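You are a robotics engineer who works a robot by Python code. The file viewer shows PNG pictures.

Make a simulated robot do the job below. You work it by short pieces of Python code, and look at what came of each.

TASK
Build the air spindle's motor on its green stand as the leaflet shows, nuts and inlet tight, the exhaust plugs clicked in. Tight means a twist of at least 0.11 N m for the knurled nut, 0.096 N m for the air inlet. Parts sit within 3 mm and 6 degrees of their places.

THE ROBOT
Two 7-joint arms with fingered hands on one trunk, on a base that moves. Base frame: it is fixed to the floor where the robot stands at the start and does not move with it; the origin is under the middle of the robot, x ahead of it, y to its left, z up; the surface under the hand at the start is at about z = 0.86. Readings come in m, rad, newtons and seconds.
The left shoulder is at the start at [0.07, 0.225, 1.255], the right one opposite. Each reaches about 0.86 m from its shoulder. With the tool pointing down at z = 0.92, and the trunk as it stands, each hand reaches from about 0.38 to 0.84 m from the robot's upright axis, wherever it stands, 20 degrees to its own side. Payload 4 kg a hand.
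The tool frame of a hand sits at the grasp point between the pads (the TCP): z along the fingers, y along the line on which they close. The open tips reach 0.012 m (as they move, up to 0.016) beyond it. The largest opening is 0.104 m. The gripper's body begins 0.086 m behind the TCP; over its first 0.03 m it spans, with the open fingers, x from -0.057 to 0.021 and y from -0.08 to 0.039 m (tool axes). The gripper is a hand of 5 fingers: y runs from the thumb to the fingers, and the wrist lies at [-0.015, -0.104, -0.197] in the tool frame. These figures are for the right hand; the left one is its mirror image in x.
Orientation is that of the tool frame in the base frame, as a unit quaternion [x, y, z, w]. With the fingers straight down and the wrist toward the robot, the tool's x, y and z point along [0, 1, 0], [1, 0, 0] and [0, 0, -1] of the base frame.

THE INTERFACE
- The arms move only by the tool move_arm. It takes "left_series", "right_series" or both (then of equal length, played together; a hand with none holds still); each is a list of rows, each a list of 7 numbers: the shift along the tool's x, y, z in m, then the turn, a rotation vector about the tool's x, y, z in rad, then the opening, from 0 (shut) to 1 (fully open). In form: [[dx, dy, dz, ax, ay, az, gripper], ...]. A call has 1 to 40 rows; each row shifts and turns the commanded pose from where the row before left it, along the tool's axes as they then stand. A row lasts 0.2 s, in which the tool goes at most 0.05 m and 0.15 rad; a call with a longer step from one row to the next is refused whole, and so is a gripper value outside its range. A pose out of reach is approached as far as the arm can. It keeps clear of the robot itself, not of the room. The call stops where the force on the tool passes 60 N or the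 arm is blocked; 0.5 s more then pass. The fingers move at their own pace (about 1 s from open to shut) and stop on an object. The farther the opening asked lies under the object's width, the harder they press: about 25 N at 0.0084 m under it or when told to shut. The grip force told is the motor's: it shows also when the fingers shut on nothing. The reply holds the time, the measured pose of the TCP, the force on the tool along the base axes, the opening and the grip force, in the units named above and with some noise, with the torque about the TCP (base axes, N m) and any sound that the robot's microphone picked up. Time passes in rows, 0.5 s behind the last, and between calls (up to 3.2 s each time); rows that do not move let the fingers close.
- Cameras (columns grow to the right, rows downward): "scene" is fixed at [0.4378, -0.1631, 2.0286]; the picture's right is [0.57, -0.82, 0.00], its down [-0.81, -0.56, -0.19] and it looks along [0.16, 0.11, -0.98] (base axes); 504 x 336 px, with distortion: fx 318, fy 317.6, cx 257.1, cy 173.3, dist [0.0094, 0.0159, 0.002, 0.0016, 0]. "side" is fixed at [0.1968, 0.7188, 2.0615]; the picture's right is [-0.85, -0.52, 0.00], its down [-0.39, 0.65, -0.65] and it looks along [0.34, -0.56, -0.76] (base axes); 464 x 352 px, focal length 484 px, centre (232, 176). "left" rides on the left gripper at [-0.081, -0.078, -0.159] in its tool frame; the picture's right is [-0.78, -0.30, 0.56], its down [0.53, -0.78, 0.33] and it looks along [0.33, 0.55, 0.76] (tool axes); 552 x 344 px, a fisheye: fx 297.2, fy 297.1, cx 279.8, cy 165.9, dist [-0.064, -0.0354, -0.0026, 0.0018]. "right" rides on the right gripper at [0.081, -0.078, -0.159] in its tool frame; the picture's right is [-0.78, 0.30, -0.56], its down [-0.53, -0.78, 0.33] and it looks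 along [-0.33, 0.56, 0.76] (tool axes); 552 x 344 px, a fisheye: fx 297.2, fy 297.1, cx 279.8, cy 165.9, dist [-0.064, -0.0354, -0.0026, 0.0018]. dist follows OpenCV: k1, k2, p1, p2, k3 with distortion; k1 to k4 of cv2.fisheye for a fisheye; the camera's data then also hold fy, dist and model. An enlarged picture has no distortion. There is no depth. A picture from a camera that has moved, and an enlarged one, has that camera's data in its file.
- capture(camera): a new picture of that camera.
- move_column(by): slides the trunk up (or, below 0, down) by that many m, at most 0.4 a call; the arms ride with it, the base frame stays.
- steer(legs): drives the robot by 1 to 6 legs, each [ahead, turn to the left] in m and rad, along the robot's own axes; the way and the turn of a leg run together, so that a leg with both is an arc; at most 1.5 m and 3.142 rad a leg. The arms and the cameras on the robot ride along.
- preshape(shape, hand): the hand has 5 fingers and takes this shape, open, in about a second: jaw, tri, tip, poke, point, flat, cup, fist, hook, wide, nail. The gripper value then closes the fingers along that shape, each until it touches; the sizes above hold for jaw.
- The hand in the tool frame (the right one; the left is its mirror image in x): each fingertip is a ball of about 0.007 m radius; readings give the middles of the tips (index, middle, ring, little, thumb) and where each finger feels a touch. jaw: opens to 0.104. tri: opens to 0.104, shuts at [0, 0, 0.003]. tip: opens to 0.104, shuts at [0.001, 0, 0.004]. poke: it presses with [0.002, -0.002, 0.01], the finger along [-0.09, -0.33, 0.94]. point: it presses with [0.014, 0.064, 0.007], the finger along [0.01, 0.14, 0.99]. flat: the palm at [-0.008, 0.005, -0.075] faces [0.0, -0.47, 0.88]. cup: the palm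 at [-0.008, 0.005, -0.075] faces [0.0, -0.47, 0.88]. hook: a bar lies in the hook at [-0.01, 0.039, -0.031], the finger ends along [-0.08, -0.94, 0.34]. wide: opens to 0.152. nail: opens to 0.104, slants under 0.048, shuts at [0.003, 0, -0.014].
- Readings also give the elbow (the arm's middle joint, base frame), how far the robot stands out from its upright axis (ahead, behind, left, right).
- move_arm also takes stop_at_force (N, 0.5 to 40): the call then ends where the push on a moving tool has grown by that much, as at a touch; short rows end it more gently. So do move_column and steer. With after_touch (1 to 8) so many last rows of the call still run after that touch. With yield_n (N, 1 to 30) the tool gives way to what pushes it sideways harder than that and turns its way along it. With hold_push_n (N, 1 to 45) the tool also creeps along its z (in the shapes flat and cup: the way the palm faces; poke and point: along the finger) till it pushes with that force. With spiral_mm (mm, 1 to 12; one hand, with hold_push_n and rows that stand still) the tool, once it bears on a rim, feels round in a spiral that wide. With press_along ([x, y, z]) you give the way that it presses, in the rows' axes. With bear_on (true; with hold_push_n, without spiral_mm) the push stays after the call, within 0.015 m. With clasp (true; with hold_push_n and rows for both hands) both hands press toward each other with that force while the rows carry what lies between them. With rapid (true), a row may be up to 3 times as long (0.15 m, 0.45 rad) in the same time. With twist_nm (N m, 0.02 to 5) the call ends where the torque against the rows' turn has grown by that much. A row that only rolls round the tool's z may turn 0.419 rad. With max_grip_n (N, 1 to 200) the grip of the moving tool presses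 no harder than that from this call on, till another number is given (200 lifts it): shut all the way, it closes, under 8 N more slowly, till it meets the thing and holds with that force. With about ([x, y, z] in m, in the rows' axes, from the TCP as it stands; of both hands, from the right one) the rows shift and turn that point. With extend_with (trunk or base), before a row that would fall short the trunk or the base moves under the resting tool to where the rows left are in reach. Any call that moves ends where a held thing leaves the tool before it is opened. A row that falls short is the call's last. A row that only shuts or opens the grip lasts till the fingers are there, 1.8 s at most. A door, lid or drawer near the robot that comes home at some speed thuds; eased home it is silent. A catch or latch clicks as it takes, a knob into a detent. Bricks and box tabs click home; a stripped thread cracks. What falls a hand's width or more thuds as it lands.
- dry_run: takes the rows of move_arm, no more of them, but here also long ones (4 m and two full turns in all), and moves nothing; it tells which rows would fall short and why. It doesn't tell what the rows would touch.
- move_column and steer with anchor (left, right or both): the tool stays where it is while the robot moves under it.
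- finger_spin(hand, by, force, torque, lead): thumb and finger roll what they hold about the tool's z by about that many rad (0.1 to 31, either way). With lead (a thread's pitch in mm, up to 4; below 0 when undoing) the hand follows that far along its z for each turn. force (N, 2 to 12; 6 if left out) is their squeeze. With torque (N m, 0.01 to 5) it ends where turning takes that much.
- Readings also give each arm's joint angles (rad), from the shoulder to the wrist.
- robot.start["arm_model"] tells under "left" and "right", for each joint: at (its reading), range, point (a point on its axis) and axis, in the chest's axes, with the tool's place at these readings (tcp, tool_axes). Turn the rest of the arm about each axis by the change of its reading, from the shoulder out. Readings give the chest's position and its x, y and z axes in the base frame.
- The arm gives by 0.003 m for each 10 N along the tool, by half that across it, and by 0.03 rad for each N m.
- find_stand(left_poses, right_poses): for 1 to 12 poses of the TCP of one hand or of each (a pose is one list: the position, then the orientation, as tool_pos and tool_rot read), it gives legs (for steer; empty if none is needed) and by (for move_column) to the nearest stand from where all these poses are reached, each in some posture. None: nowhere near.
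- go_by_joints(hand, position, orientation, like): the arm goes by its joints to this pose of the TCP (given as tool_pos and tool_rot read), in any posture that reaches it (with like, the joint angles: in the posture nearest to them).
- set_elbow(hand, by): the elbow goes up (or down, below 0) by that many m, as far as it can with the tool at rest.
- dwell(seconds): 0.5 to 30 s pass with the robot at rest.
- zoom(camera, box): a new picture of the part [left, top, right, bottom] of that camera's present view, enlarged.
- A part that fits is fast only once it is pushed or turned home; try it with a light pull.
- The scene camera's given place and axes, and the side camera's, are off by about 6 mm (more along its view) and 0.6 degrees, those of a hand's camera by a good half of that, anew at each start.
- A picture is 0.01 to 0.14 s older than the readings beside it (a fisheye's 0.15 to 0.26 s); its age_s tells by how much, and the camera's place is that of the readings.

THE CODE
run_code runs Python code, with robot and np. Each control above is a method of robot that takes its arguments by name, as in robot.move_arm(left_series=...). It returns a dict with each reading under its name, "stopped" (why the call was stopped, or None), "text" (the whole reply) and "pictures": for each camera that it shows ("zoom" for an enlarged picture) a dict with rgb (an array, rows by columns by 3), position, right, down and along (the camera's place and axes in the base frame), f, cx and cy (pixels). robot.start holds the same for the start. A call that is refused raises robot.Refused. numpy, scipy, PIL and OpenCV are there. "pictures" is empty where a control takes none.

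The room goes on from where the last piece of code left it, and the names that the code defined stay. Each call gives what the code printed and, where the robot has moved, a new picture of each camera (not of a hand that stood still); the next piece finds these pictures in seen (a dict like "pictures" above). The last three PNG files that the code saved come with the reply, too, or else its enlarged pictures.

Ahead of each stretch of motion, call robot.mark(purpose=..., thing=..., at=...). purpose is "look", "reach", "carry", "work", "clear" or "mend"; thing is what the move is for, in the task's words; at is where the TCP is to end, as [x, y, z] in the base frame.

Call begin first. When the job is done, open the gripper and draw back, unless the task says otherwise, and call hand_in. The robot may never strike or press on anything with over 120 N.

Request:
begin()

```text
The code runs in /workdir/runs/start0.
time_s: 0.0
left_tool_pos: [0.6084, 0.1497, 1.1744]
left_tool_rot: [0.707, 0.707, 0.0, 0.0]
left_force: [-0.6, 0.2, 0.4]
left_torque: [0.01, 0.01, -0.02]
left_finger_gap: 0.1036
left_finger_force: 0.0
left_shape: jaw
left_fingertips: [[-0.0054, 0.0581, 0.0028], [0.0114, 0.0588, 0.0039], [0.028, 0.0599, 0.0002], [0.0435, 0.0562, -0.0199], [0.0007, -0.0595, 0.0026]]
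left_joint angles: [1.22, 0.422, -0.672, 1.698, 0.693, -1.883, 0.703]
left_elbow: [0.363, 0.3495, 1.1645]
right_tool_pos: [0.4813, -0.376, 1.1359]
right_tool_rot: [0.707, 0.707, 0.001, 0.0]
right_force: [-0.4, -0.4, 0.2]
right_torque: [-0.01, 0.02, 0.0]
right_finger_gap: 0.1036
right_finger_force: 0.1
right_shape: jaw
right_fingertips: [[0.006, 0.0582, 0.0027], [-0.0111, 0.059, 0.0047], [-0.0285, 0.0591, 0.001], [-0.0429, 0.0578, -0.0189], [0.0002, -0.0596, 0.0021]]
right_joint angles: [-0.117, 1.92, 0.169, 2.086, 1.487, -0.908, 0.709]
right_elbow: [0.1008, -0.5332, 1.3687]
trunk travel left (down, up): [-0.75, 0.19]
robot x, y, heading: [-0.0019, 0.0013, -0.003]
stands out: [0.684, 0.27, 0.427, 0.612]
chest position: [0.0007, 0.0004, 1.2546]
chest axes: [[1.0, 0.0, -0.0002], [0.0, 1.0, 0.0001], [0.0002, -0.0001, 1.0]]
at 0 s; pictures: scene, right, left, side
```

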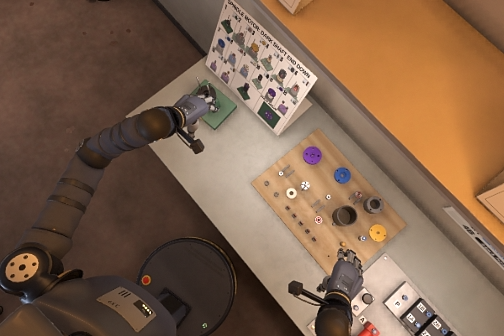

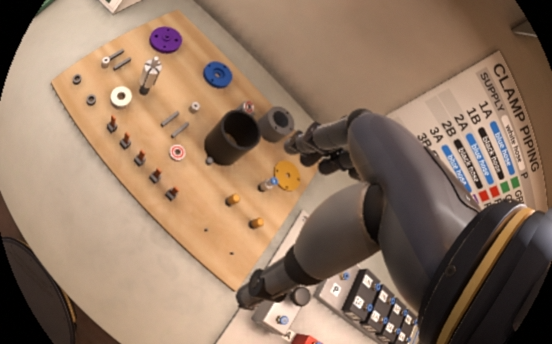

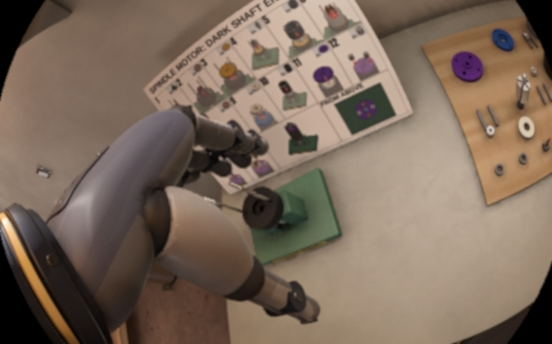

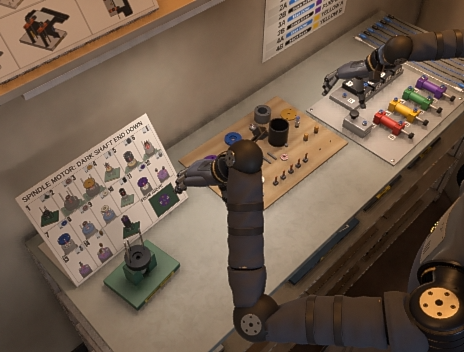

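```python
from PIL import Image
import cv2, os
print(robot.start.keys())
for k,v in robot.start['pictures'].items(): print(k,{a:(b if a!='rgb' else b.shape) for a,b in v.items()})
r=robot.zoom(camera='side',box=[10,105,200,290])
print(r['text'])
z=r['pictures']['zoom']; print({a:(b if a!='rgb' else b.shape) for a,b in z.items()})
r=robot.zoom(camera='scene',box=[195,0,325,140])
r=robot.zoom(camera='scene',box=[245,120,415,280])
```

```text
dict_keys(['stopped', 'text', 'time_s', 'left_tool_pos', 'left_tool_rot', 'left_force', 'left_torque', 'left_finger_gap', 'left_finger_force', 'left_shape', 'left_fingertips', 'left_joint angles', 'left_elbow', 'right_tool_pos', 'right_tool_rot', 'right_force', 'right_torque', 'right_finger_gap', 'right_finger_force', 'right_shape', 'right_fingertips', 'right_joint angles', 'right_elbow', 'trunk travel left (down, up)', 'robot x, y, heading', 'stands out', 'chest position', 'chest axes', 'pictures', 'arm_model'])
scene {'position': array([ 0.4378, -0.1631,  2.0286]), 'right': array([ 0.5698, -0.8218,  0.    ]), 'down': array([-0.8066, -0.5592, -0.1918]), 'along': array([ 0.1576,  0.1093, -0.9814]), 'f': 318.0, 'cx': 257.1, 'cy': 173.3, 'fy': 317.6, 'dist': array([0.0094, 0.0159, 0.002 , 0.0016, 0.    ]), 'model': 'radial', 'age_s': 0.128, 'rgb': (336, 504, 3)}
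right {'position': array([ 0.404 , -0.2958,  1.2941]), 'right': array([ 0.2951, -0.777 ,  0.5562]), 'down': array([-0.7774, -0.5336, -0.3331]), 'along': array([ 0.5555, -0.3341, -0.7614]), 'f': 297.2, 'cx': 279.8, 'cy': 165.9, 'fy': 297.1, 'dist': array([-0.064 , -0.0354, -0.0026,  0.0018]), 'model': 'fisheye', 'age_s': 0.201, 'rgb': (344, 552, 3)}
left {'position': array([0.5281, 0.0691, 1.3324]), 'right': array([-0.2954, -0.7772, -0.5557]), 'down': array([-0.7772,  0.5337, -0.3334]), 'along': array([ 0.5556,  0.3335, -0.7616]), 'f': 297.2, 'cx': 279.8, 'cy': 165.9, 'fy': 297.1, 'dist': array([-0.064 , -0.0354, -0.0026,  0.0018]), 'model': 'fisheye', 'age_s': 0.238, 'rgb': (344, 552, 3)}
side {'position': array([0.1968, 0.7188, 2.0615]), 'right': array([-0.8545, -0.5195,  0.    ]), 'down': array([-0.3945,  0.6489, -0.6506]), 'along': array([ 0.338 , -0.5559, -0.7594]), 'f': 483.6, 'cx': 232.0, 'cy': 176.0, 'age_s': 0.113, 'rgb': (352, 464, 3)}
1.90 times; it has an f, cx and cy of its own
{'position': array([0.1968, 0.7188, 2.0615]), 'right': array([-0.8545, -0.5195,  0.    ]), 'down': array([-0.3945,  0.6489, -0.6506]), 'along': array([ 0.338 , -0.5559, -0.7594]), 'f': 920.1, 'cx': 441.4, 'cy': 135.1, 'age_s': 0.113, 'rgb': (352, 464, 3)}
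at 0 s; pictures: 002_zoom.png, 003_zoom.png, 004_zoom.png
```

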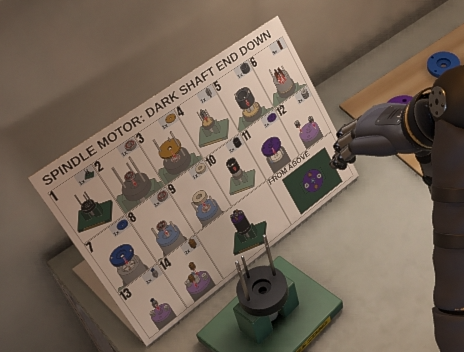

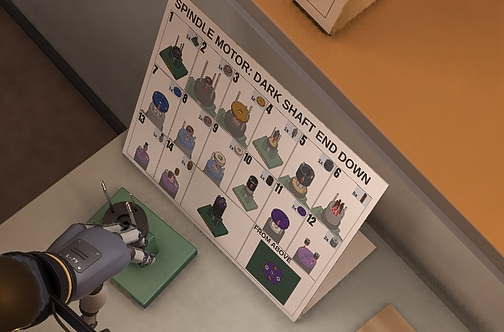

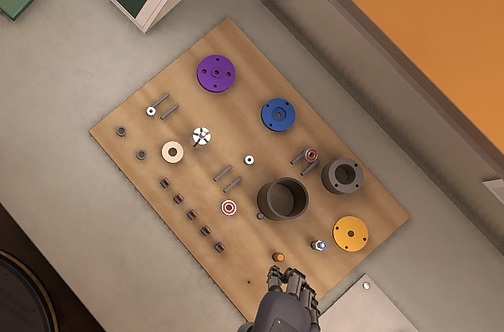

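```python
def Z(cam,box):
    return robot.zoom(camera=cam,box=box)['pictures']['zoom']
def save(img,name,s=1):
    im=Image.fromarray(np.asarray(img).astype(np.uint8))
    if s!=1: im=im.resize((int(im.width*s),int(im.height*s)),Image.LANCZOS)
    im.save(name)
def mosaic(cam,box,w,h):
    # tile zooms to form sharp large image
    l,t,r,b=box
    tiles=[]
    for y in range(t,b,h):
        row=[]
        for x in range(l,r,w):
            row.append(Z(cam,[x,y,x+w,y+h]))
        tiles.append(row)
    return tiles
T=mosaic('side',[10,105,196,293],62,47)
print([(t['f'],t['cx'],t['cy'],t['rgb'].shape) for row in T for t in row])
big=np.vstack([np.hstack([t['rgb'] for t in row]) for row in T])
save(big,'leaf_side.png')
```

```text
[(3618.9, 1661.4, 531.5, (352, 464, 3)), (3618.9, 1197.4, 531.5, (352, 464, 3)), (3618.9, 733.4, 531.5, (352, 464, 3)), (3618.9, 1661.4, 179.7, (352, 464, 3)), (3618.9, 1197.4, 179.7, (352, 464, 3)), (3618.9, 733.4, 179.7, (352, 464, 3)), (3618.9, 1661.4, -172.0, (352, 464, 3)), (3618.9, 1197.4, -172.0, (352, 464, 3)), (3618.9, 733.4, -172.0, (352, 464, 3)), (3618.9, 1661.4, -523.7, (352, 464, 3)), (3618.9, 1197.4, -523.7, (352, 464, 3)), (3618.9, 733.4, -523.7, (352, 464, 3))]
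at 0 s; pictures: leaf_side.png
```

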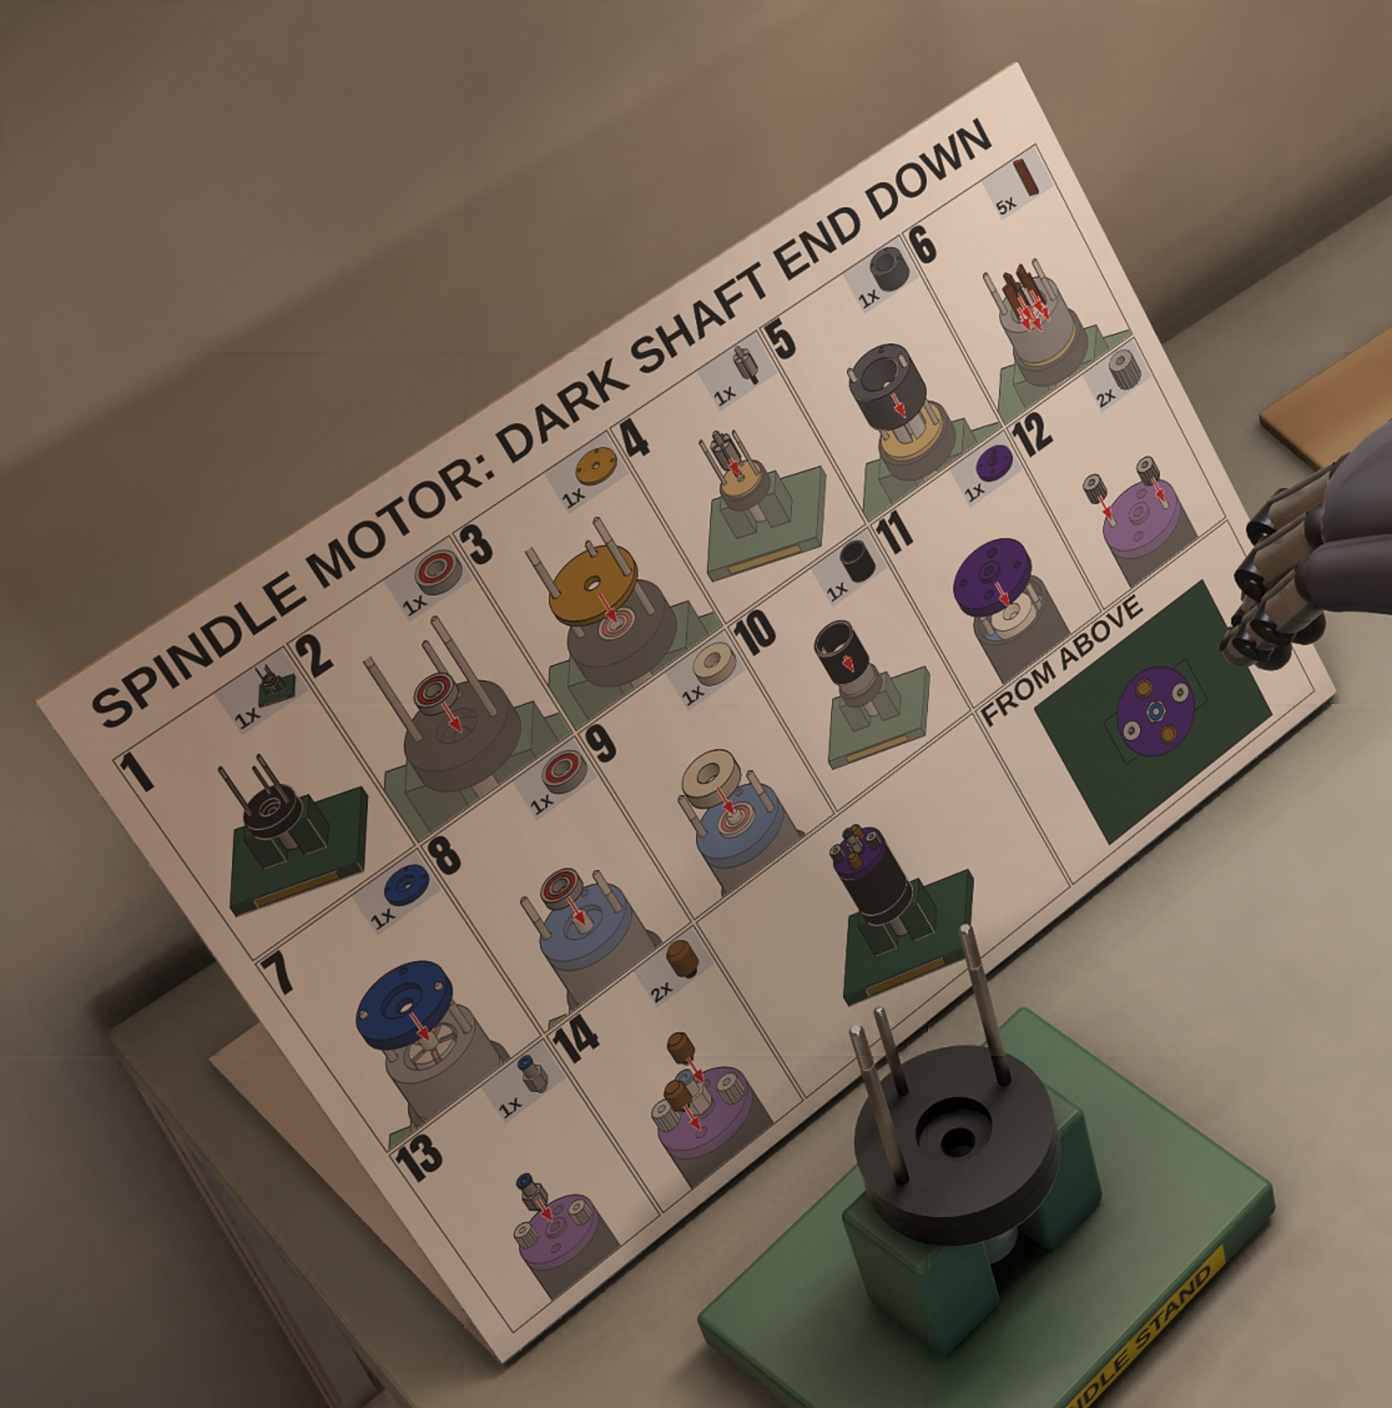

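```python
def mos(cam,l,t,nx,ny,w=None):
    # returns mosaic picture dict w/ pinhole params (uses each tile's own intrinsics)
    H,W=robot.start['pictures'][cam]['rgb'].shape[:2]
    if w is None: w=W/6
    h=w*H/W
    tiles=[[Z(cam,[l+i*w,t+j*h,l+(i+1)*w,t+(j+1)*h]) for i in range(nx)] for j in range(ny)]
    return tiles
T=mos('scene',248,122,2,3)
print([(t['f'],t['cx'],t['cy'],t['along']) for row in T for t in row])
big=np.vstack([np.hstack([t['rgb'] for t in row]) for row in T])
save(big,'board_scene.png',1.4)
T0scene=T
T=mos('side',185,90,2,2)
big=np.vstack([np.hstack([t['rgb'] for t in row]) for row in T])
print([(t['f'],t['cx'],t['cy'],t['along']) for row in T for t in row])
save(big,'board_side.png',1.5)
T0side=T
```

```text
[(1881.0, 57.7, 303.8, array([ 0.1576,  0.1093, -0.9814])), (1881.0, -436.6, 303.8, array([ 0.1576,  0.1093, -0.9814])), (1883.9, 57.4, -27.9, array([ 0.1576,  0.1093, -0.9814])), (1883.9, -437.2, -27.0, array([ 0.1576,  0.1093, -0.9814])), (1886.7, 57.6, -359.3, array([ 0.1576,  0.1093, -0.9814])), (1883.9, -436.0, -356.7, array([ 0.1576,  0.1093, -0.9814]))]
[(2899.7, 282.1, 515.7, array([ 0.338 , -0.5559, -0.7594])), (2898.8, -181.6, 515.6, array([ 0.338 , -0.5559, -0.7594])), (2902.6, 282.1, 164.0, array([ 0.338 , -0.5559, -0.7594])), (2898.8, -181.6, 164.0, array([ 0.338 , -0.5559, -0.7594]))]
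at 0 s; pictures: board_scene.png, board_side.png
```

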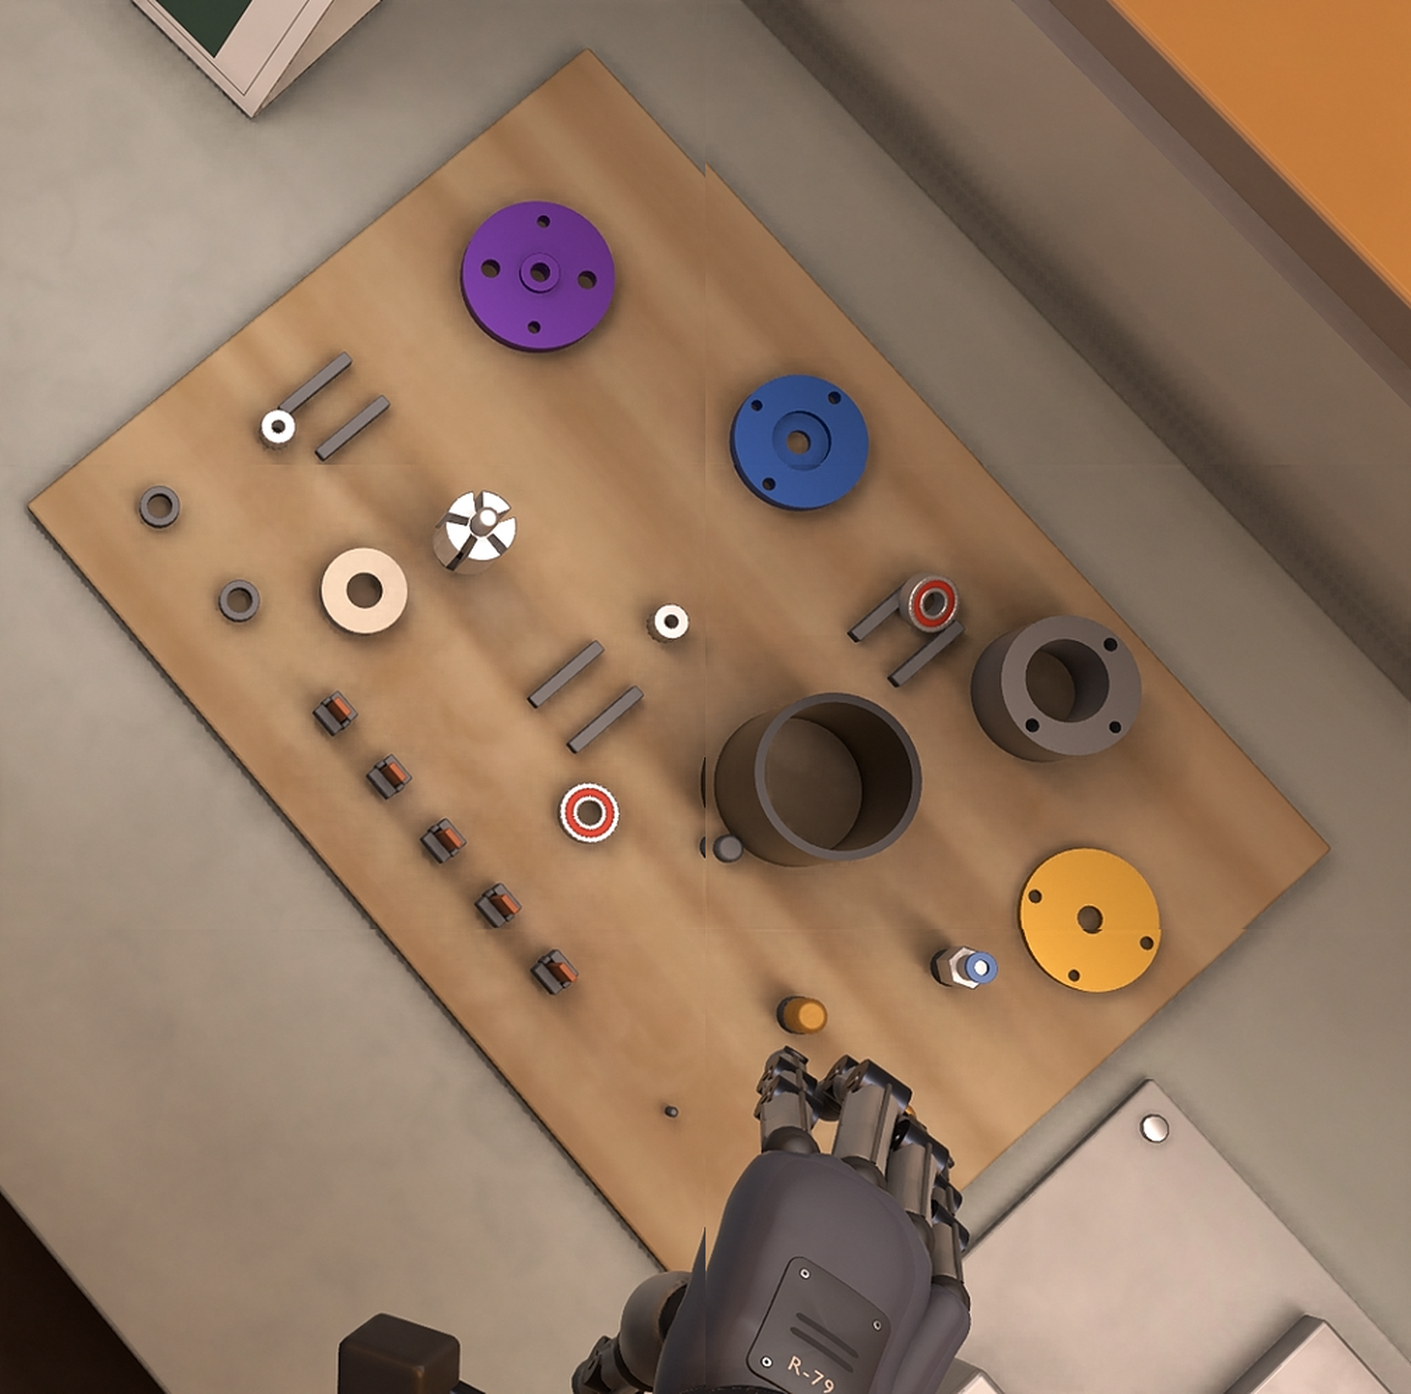

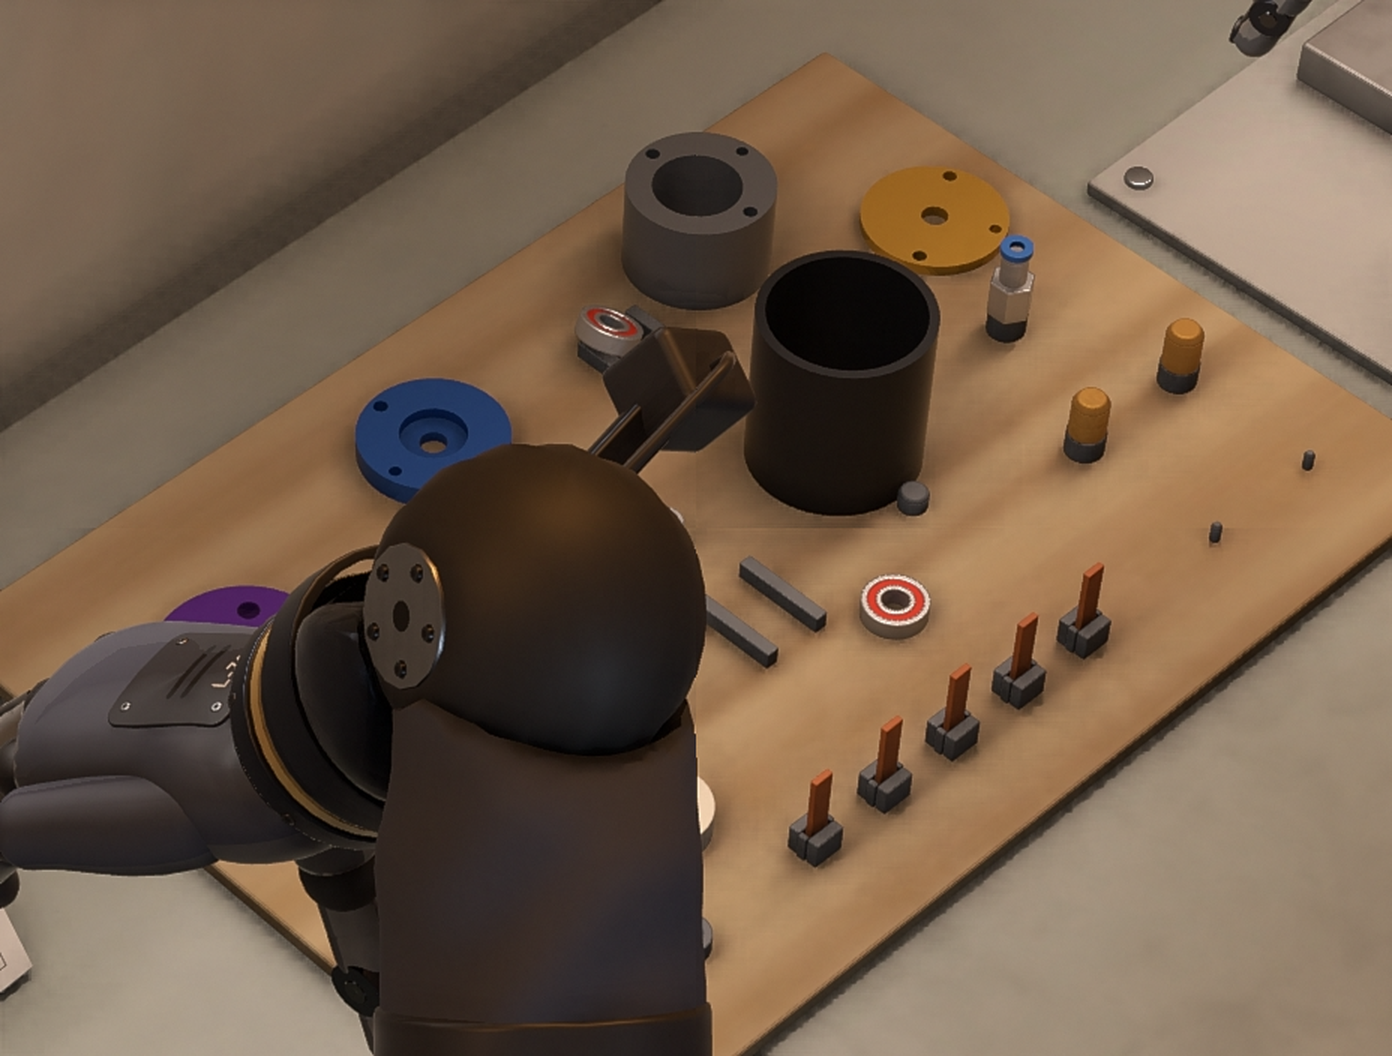

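```python
import pickle
LOG={}
def ZZ(name,cam,box,s=2):
    p=Z(cam,box); LOG[name]=p; save(p['rgb'],name+'.png',s); return p
p=ZZ('r0a','right',[50,10,220,116])
p=ZZ('r0b','right',[170,50,340,156])
p=ZZ('r0c','right',[90,105,300,236])
for k in LOG: print(k,{a:b for a,b in LOG[k].items() if a!='rgb'})
```

```text
r0a {'position': array([ 0.404 , -0.2958,  1.2941]), 'right': array([ 0.2951, -0.777 ,  0.5562]), 'down': array([-0.7774, -0.5336, -0.3331]), 'along': array([ 0.5555, -0.3341, -0.7614]), 'f': 437.2, 'cx': 642.3, 'cy': 531.6, 'age_s': 0.201}
r0b {'position': array([ 0.404 , -0.2958,  1.2941]), 'right': array([ 0.2951, -0.777 ,  0.5562]), 'down': array([-0.7774, -0.5336, -0.3331]), 'along': array([ 0.5555, -0.3341, -0.7614]), 'f': 860.0, 'cx': 362.3, 'cy': 481.4, 'age_s': 0.201}
r0c {'position': array([ 0.404 , -0.2958,  1.2941]), 'right': array([ 0.2951, -0.777 ,  0.5562]), 'down': array([-0.7774, -0.5336, -0.3331]), 'along': array([ 0.5555, -0.3341, -0.7614]), 'f': 629.8, 'cx': 507.8, 'cy': 262.8, 'age_s': 0.201}
at 0 s; pictures: r0a.png, r0b.png, r0c.png
```

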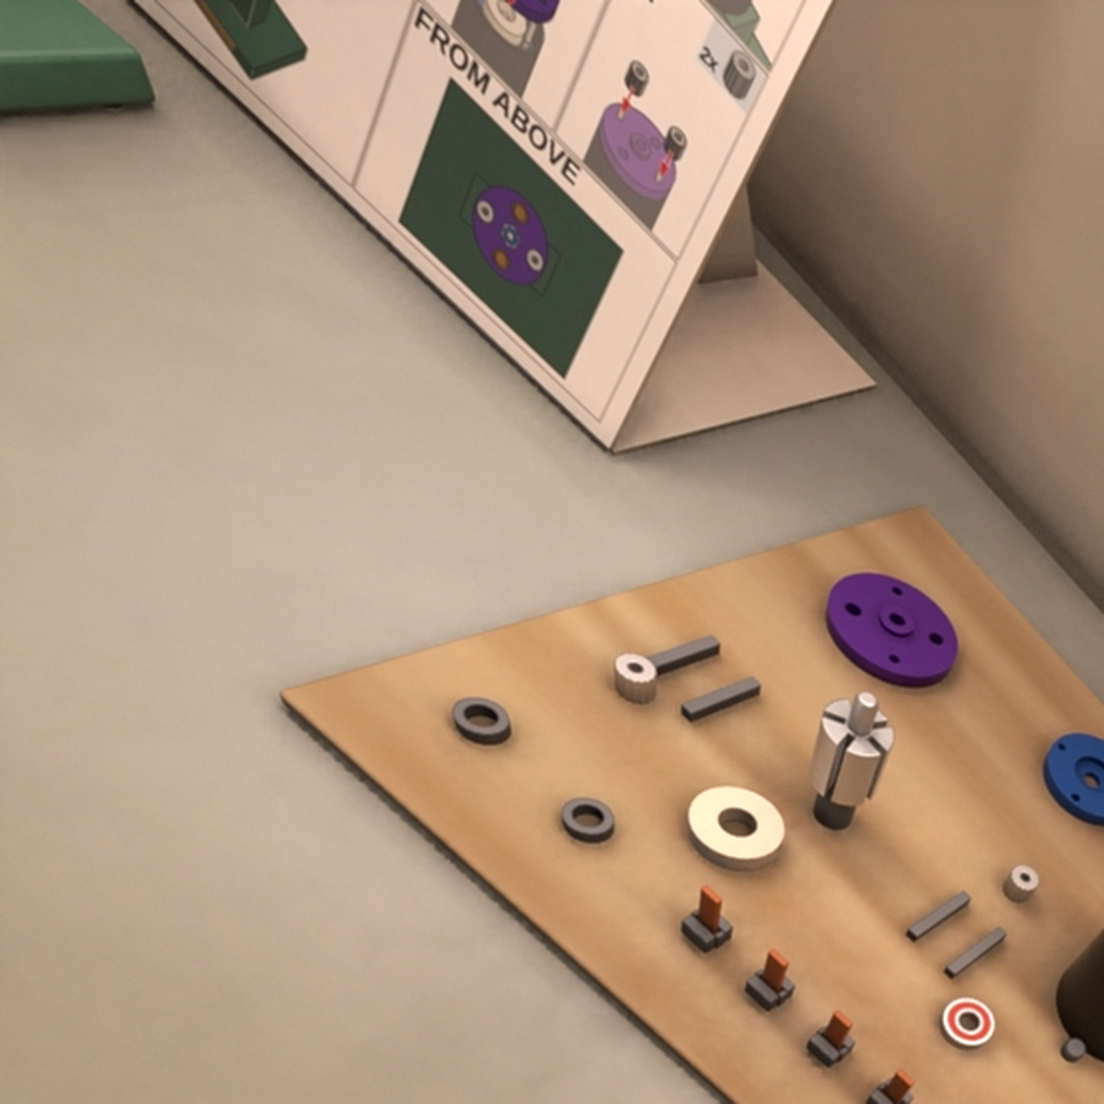

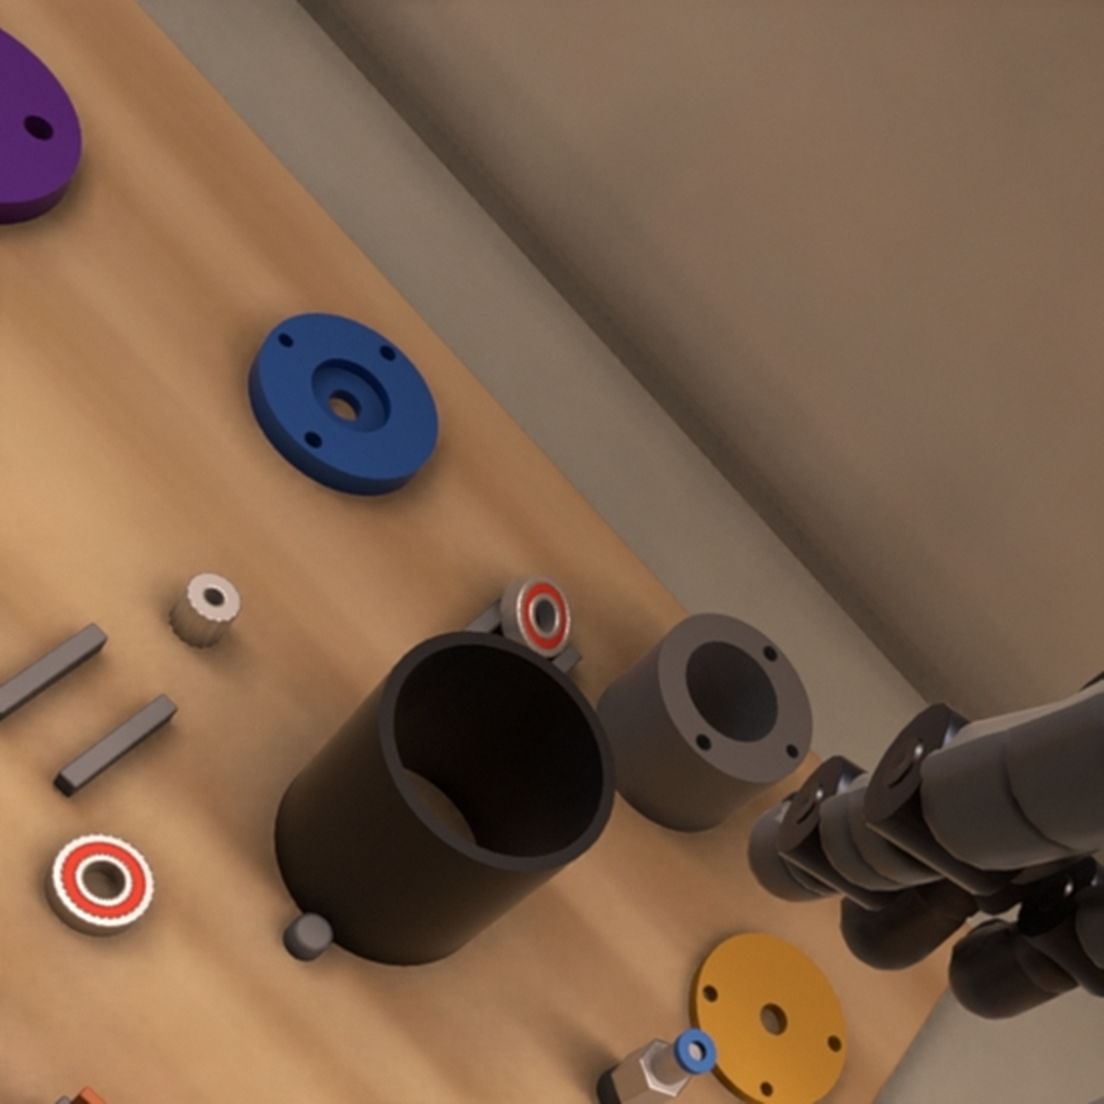

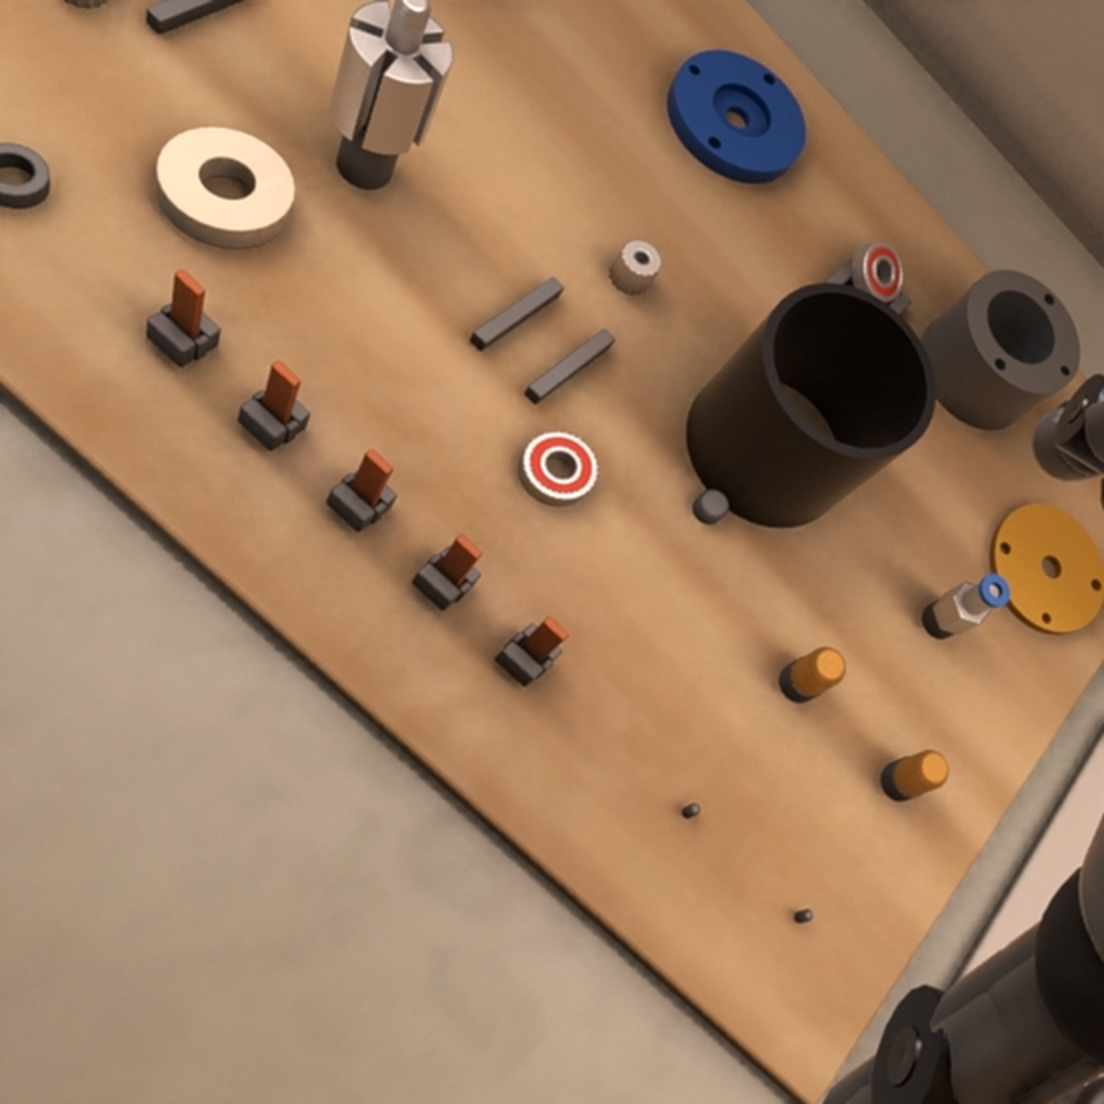

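```python
import json
print(robot.start['arm_model'])
def ZC(name,cam,u,v,w,s=2):
    H,W=robot.start['pictures'][cam]['rgb'].shape[:2]
    h=w*H/W if cam in('scene','side') else w
    return ZZ(name,cam,[u-w/2,v-h/2,u+w/2,v+h/2],s)
ZC('st_side','side',140,268,92,2.5)
ZC('st_scene','scene',212,104,84,2.5)
ZC('st_left','left',275,212,140)
for k in ['st_side','st_scene','st_left']: print(k,{a:b for a,b in LOG[k].items() if a!='rgb'})
```

```text
{'left': {'at': [1.22033, 0.42307, -0.6716, 1.69821, 0.6929, -1.88304, 0.70319], 'range': [[-1.15192, 2.96706], [-0.40143, 2.56563], [-2.56563, 2.56563], [0.03491, 2.51327], [-2.86234, 2.86234], [-2.00713, 2.00713], [-3.00197, 3.00197]], 'point': [[0.0698, 0.1551, 0.0001], [0.0698, 0.2251, 0.0001], [0.1546, 0.2658, -0.0309], [0.3626, 0.3493, -0.0903], [0.4201, 0.295, -0.0272], [0.5035, 0.1654, 0.1166], [0.5366, 0.1654, 0.0727]], 'axis': [[0.0, -1.0, 0.0001], [0.3432, 0.0001, 0.9393], [-0.8564, -0.4105, 0.313], [0.0883, -0.7139, -0.6947], [-0.3957, 0.6148, -0.6822], [-0.516, -0.7633, -0.3887], [-0.6014, -0.0002, 0.7989]], 'slides': [False, False, False, False, False, False, False], 'tcp': [0.6079, 0.1504, -0.0807], 'tool_axes': [[-0.0009, 1.0, -0.0004], [1.0, 0.0009, -0.0005], [-0.0005, -0.0004, -1.0]]}, 'right': {'at': [-0.11729, 1.91899, 0.1686, 2.08567, 1.48789, -0.90809, 0.7086], 'range': [[-1.15192, 2.96706], [-0.40143, 2.56563], [-2.56563, 2.56563], [0.03491, 2.51327], [-2.86234, 2.86234], [-2.00713, 2.00713], [-3.00197, 3.00197]], 'point': [[0.0698, -0.1549, 0.0001], [0.0698, -0.2249, 0.0001], [0.0737, -0.3179, 0.0337], [0.1029, -0.5339, 0.1128], [0.1976, -0.4988, 0.1061], [0.3764, -0.3908, 0.0786], [0.4096, -0.3908, 0.0347]], 'axis': [[0.0, -1.0, 0.0001], [-0.9932, 0.0, 0.1168], [0.0399, -0.9399, 0.339], [-0.0585, 0.3365, 0.9399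], [0.8486, 0.5127, -0.1308], [0.5192, -0.7593, 0.3923], [0.6023, -0.0006, -0.7983]], 'slides': [False, False, False, False, False, False, False], 'tcp': [0.481, -0.3759, -0.1186], 'tool_axes': [[0.0004, 1.0, -0.0004], [1.0, -0.0004, 0.0006], [0.0006, -0.0004, -1.0]]}}
st_side {'position': array([0.1968, 0.7188, 2.0615]), 'right': array([-0.8545, -0.5195,  0.    ]), 'down': array([-0.3945,  0.6489, -0.6506]), 'along': array([ 0.338 , -0.5559, -0.7594]), 'f': 2438.6, 'cx': 696.0, 'cy': -288.0, 'age_s': 0.113}
st_scene {'position': array([ 0.4378, -0.1631,  2.0286]), 'right': array([ 0.5698, -0.8218,  0.    ]), 'down': array([-0.8066, -0.5592, -0.1918]), 'along': array([ 0.1576,  0.1093, -0.9814]), 'f': 1878.2, 'cx': 518.7, 'cy': 576.1, 'age_s': 0.128}
st_left {'position': array([0.5281, 0.0691, 1.3324]), 'right': array([-0.2954, -0.7772, -0.5557]), 'down': array([-0.7772,  0.5337, -0.3334]), 'along': array([ 0.5556,  0.3335, -0.7616]), 'f': 1068.8, 'cx': 295.8, 'cy': 90.5, 'age_s': 0.238}
at 0 s; pictures: st_side.png, st_scene.png, st_left.png
```

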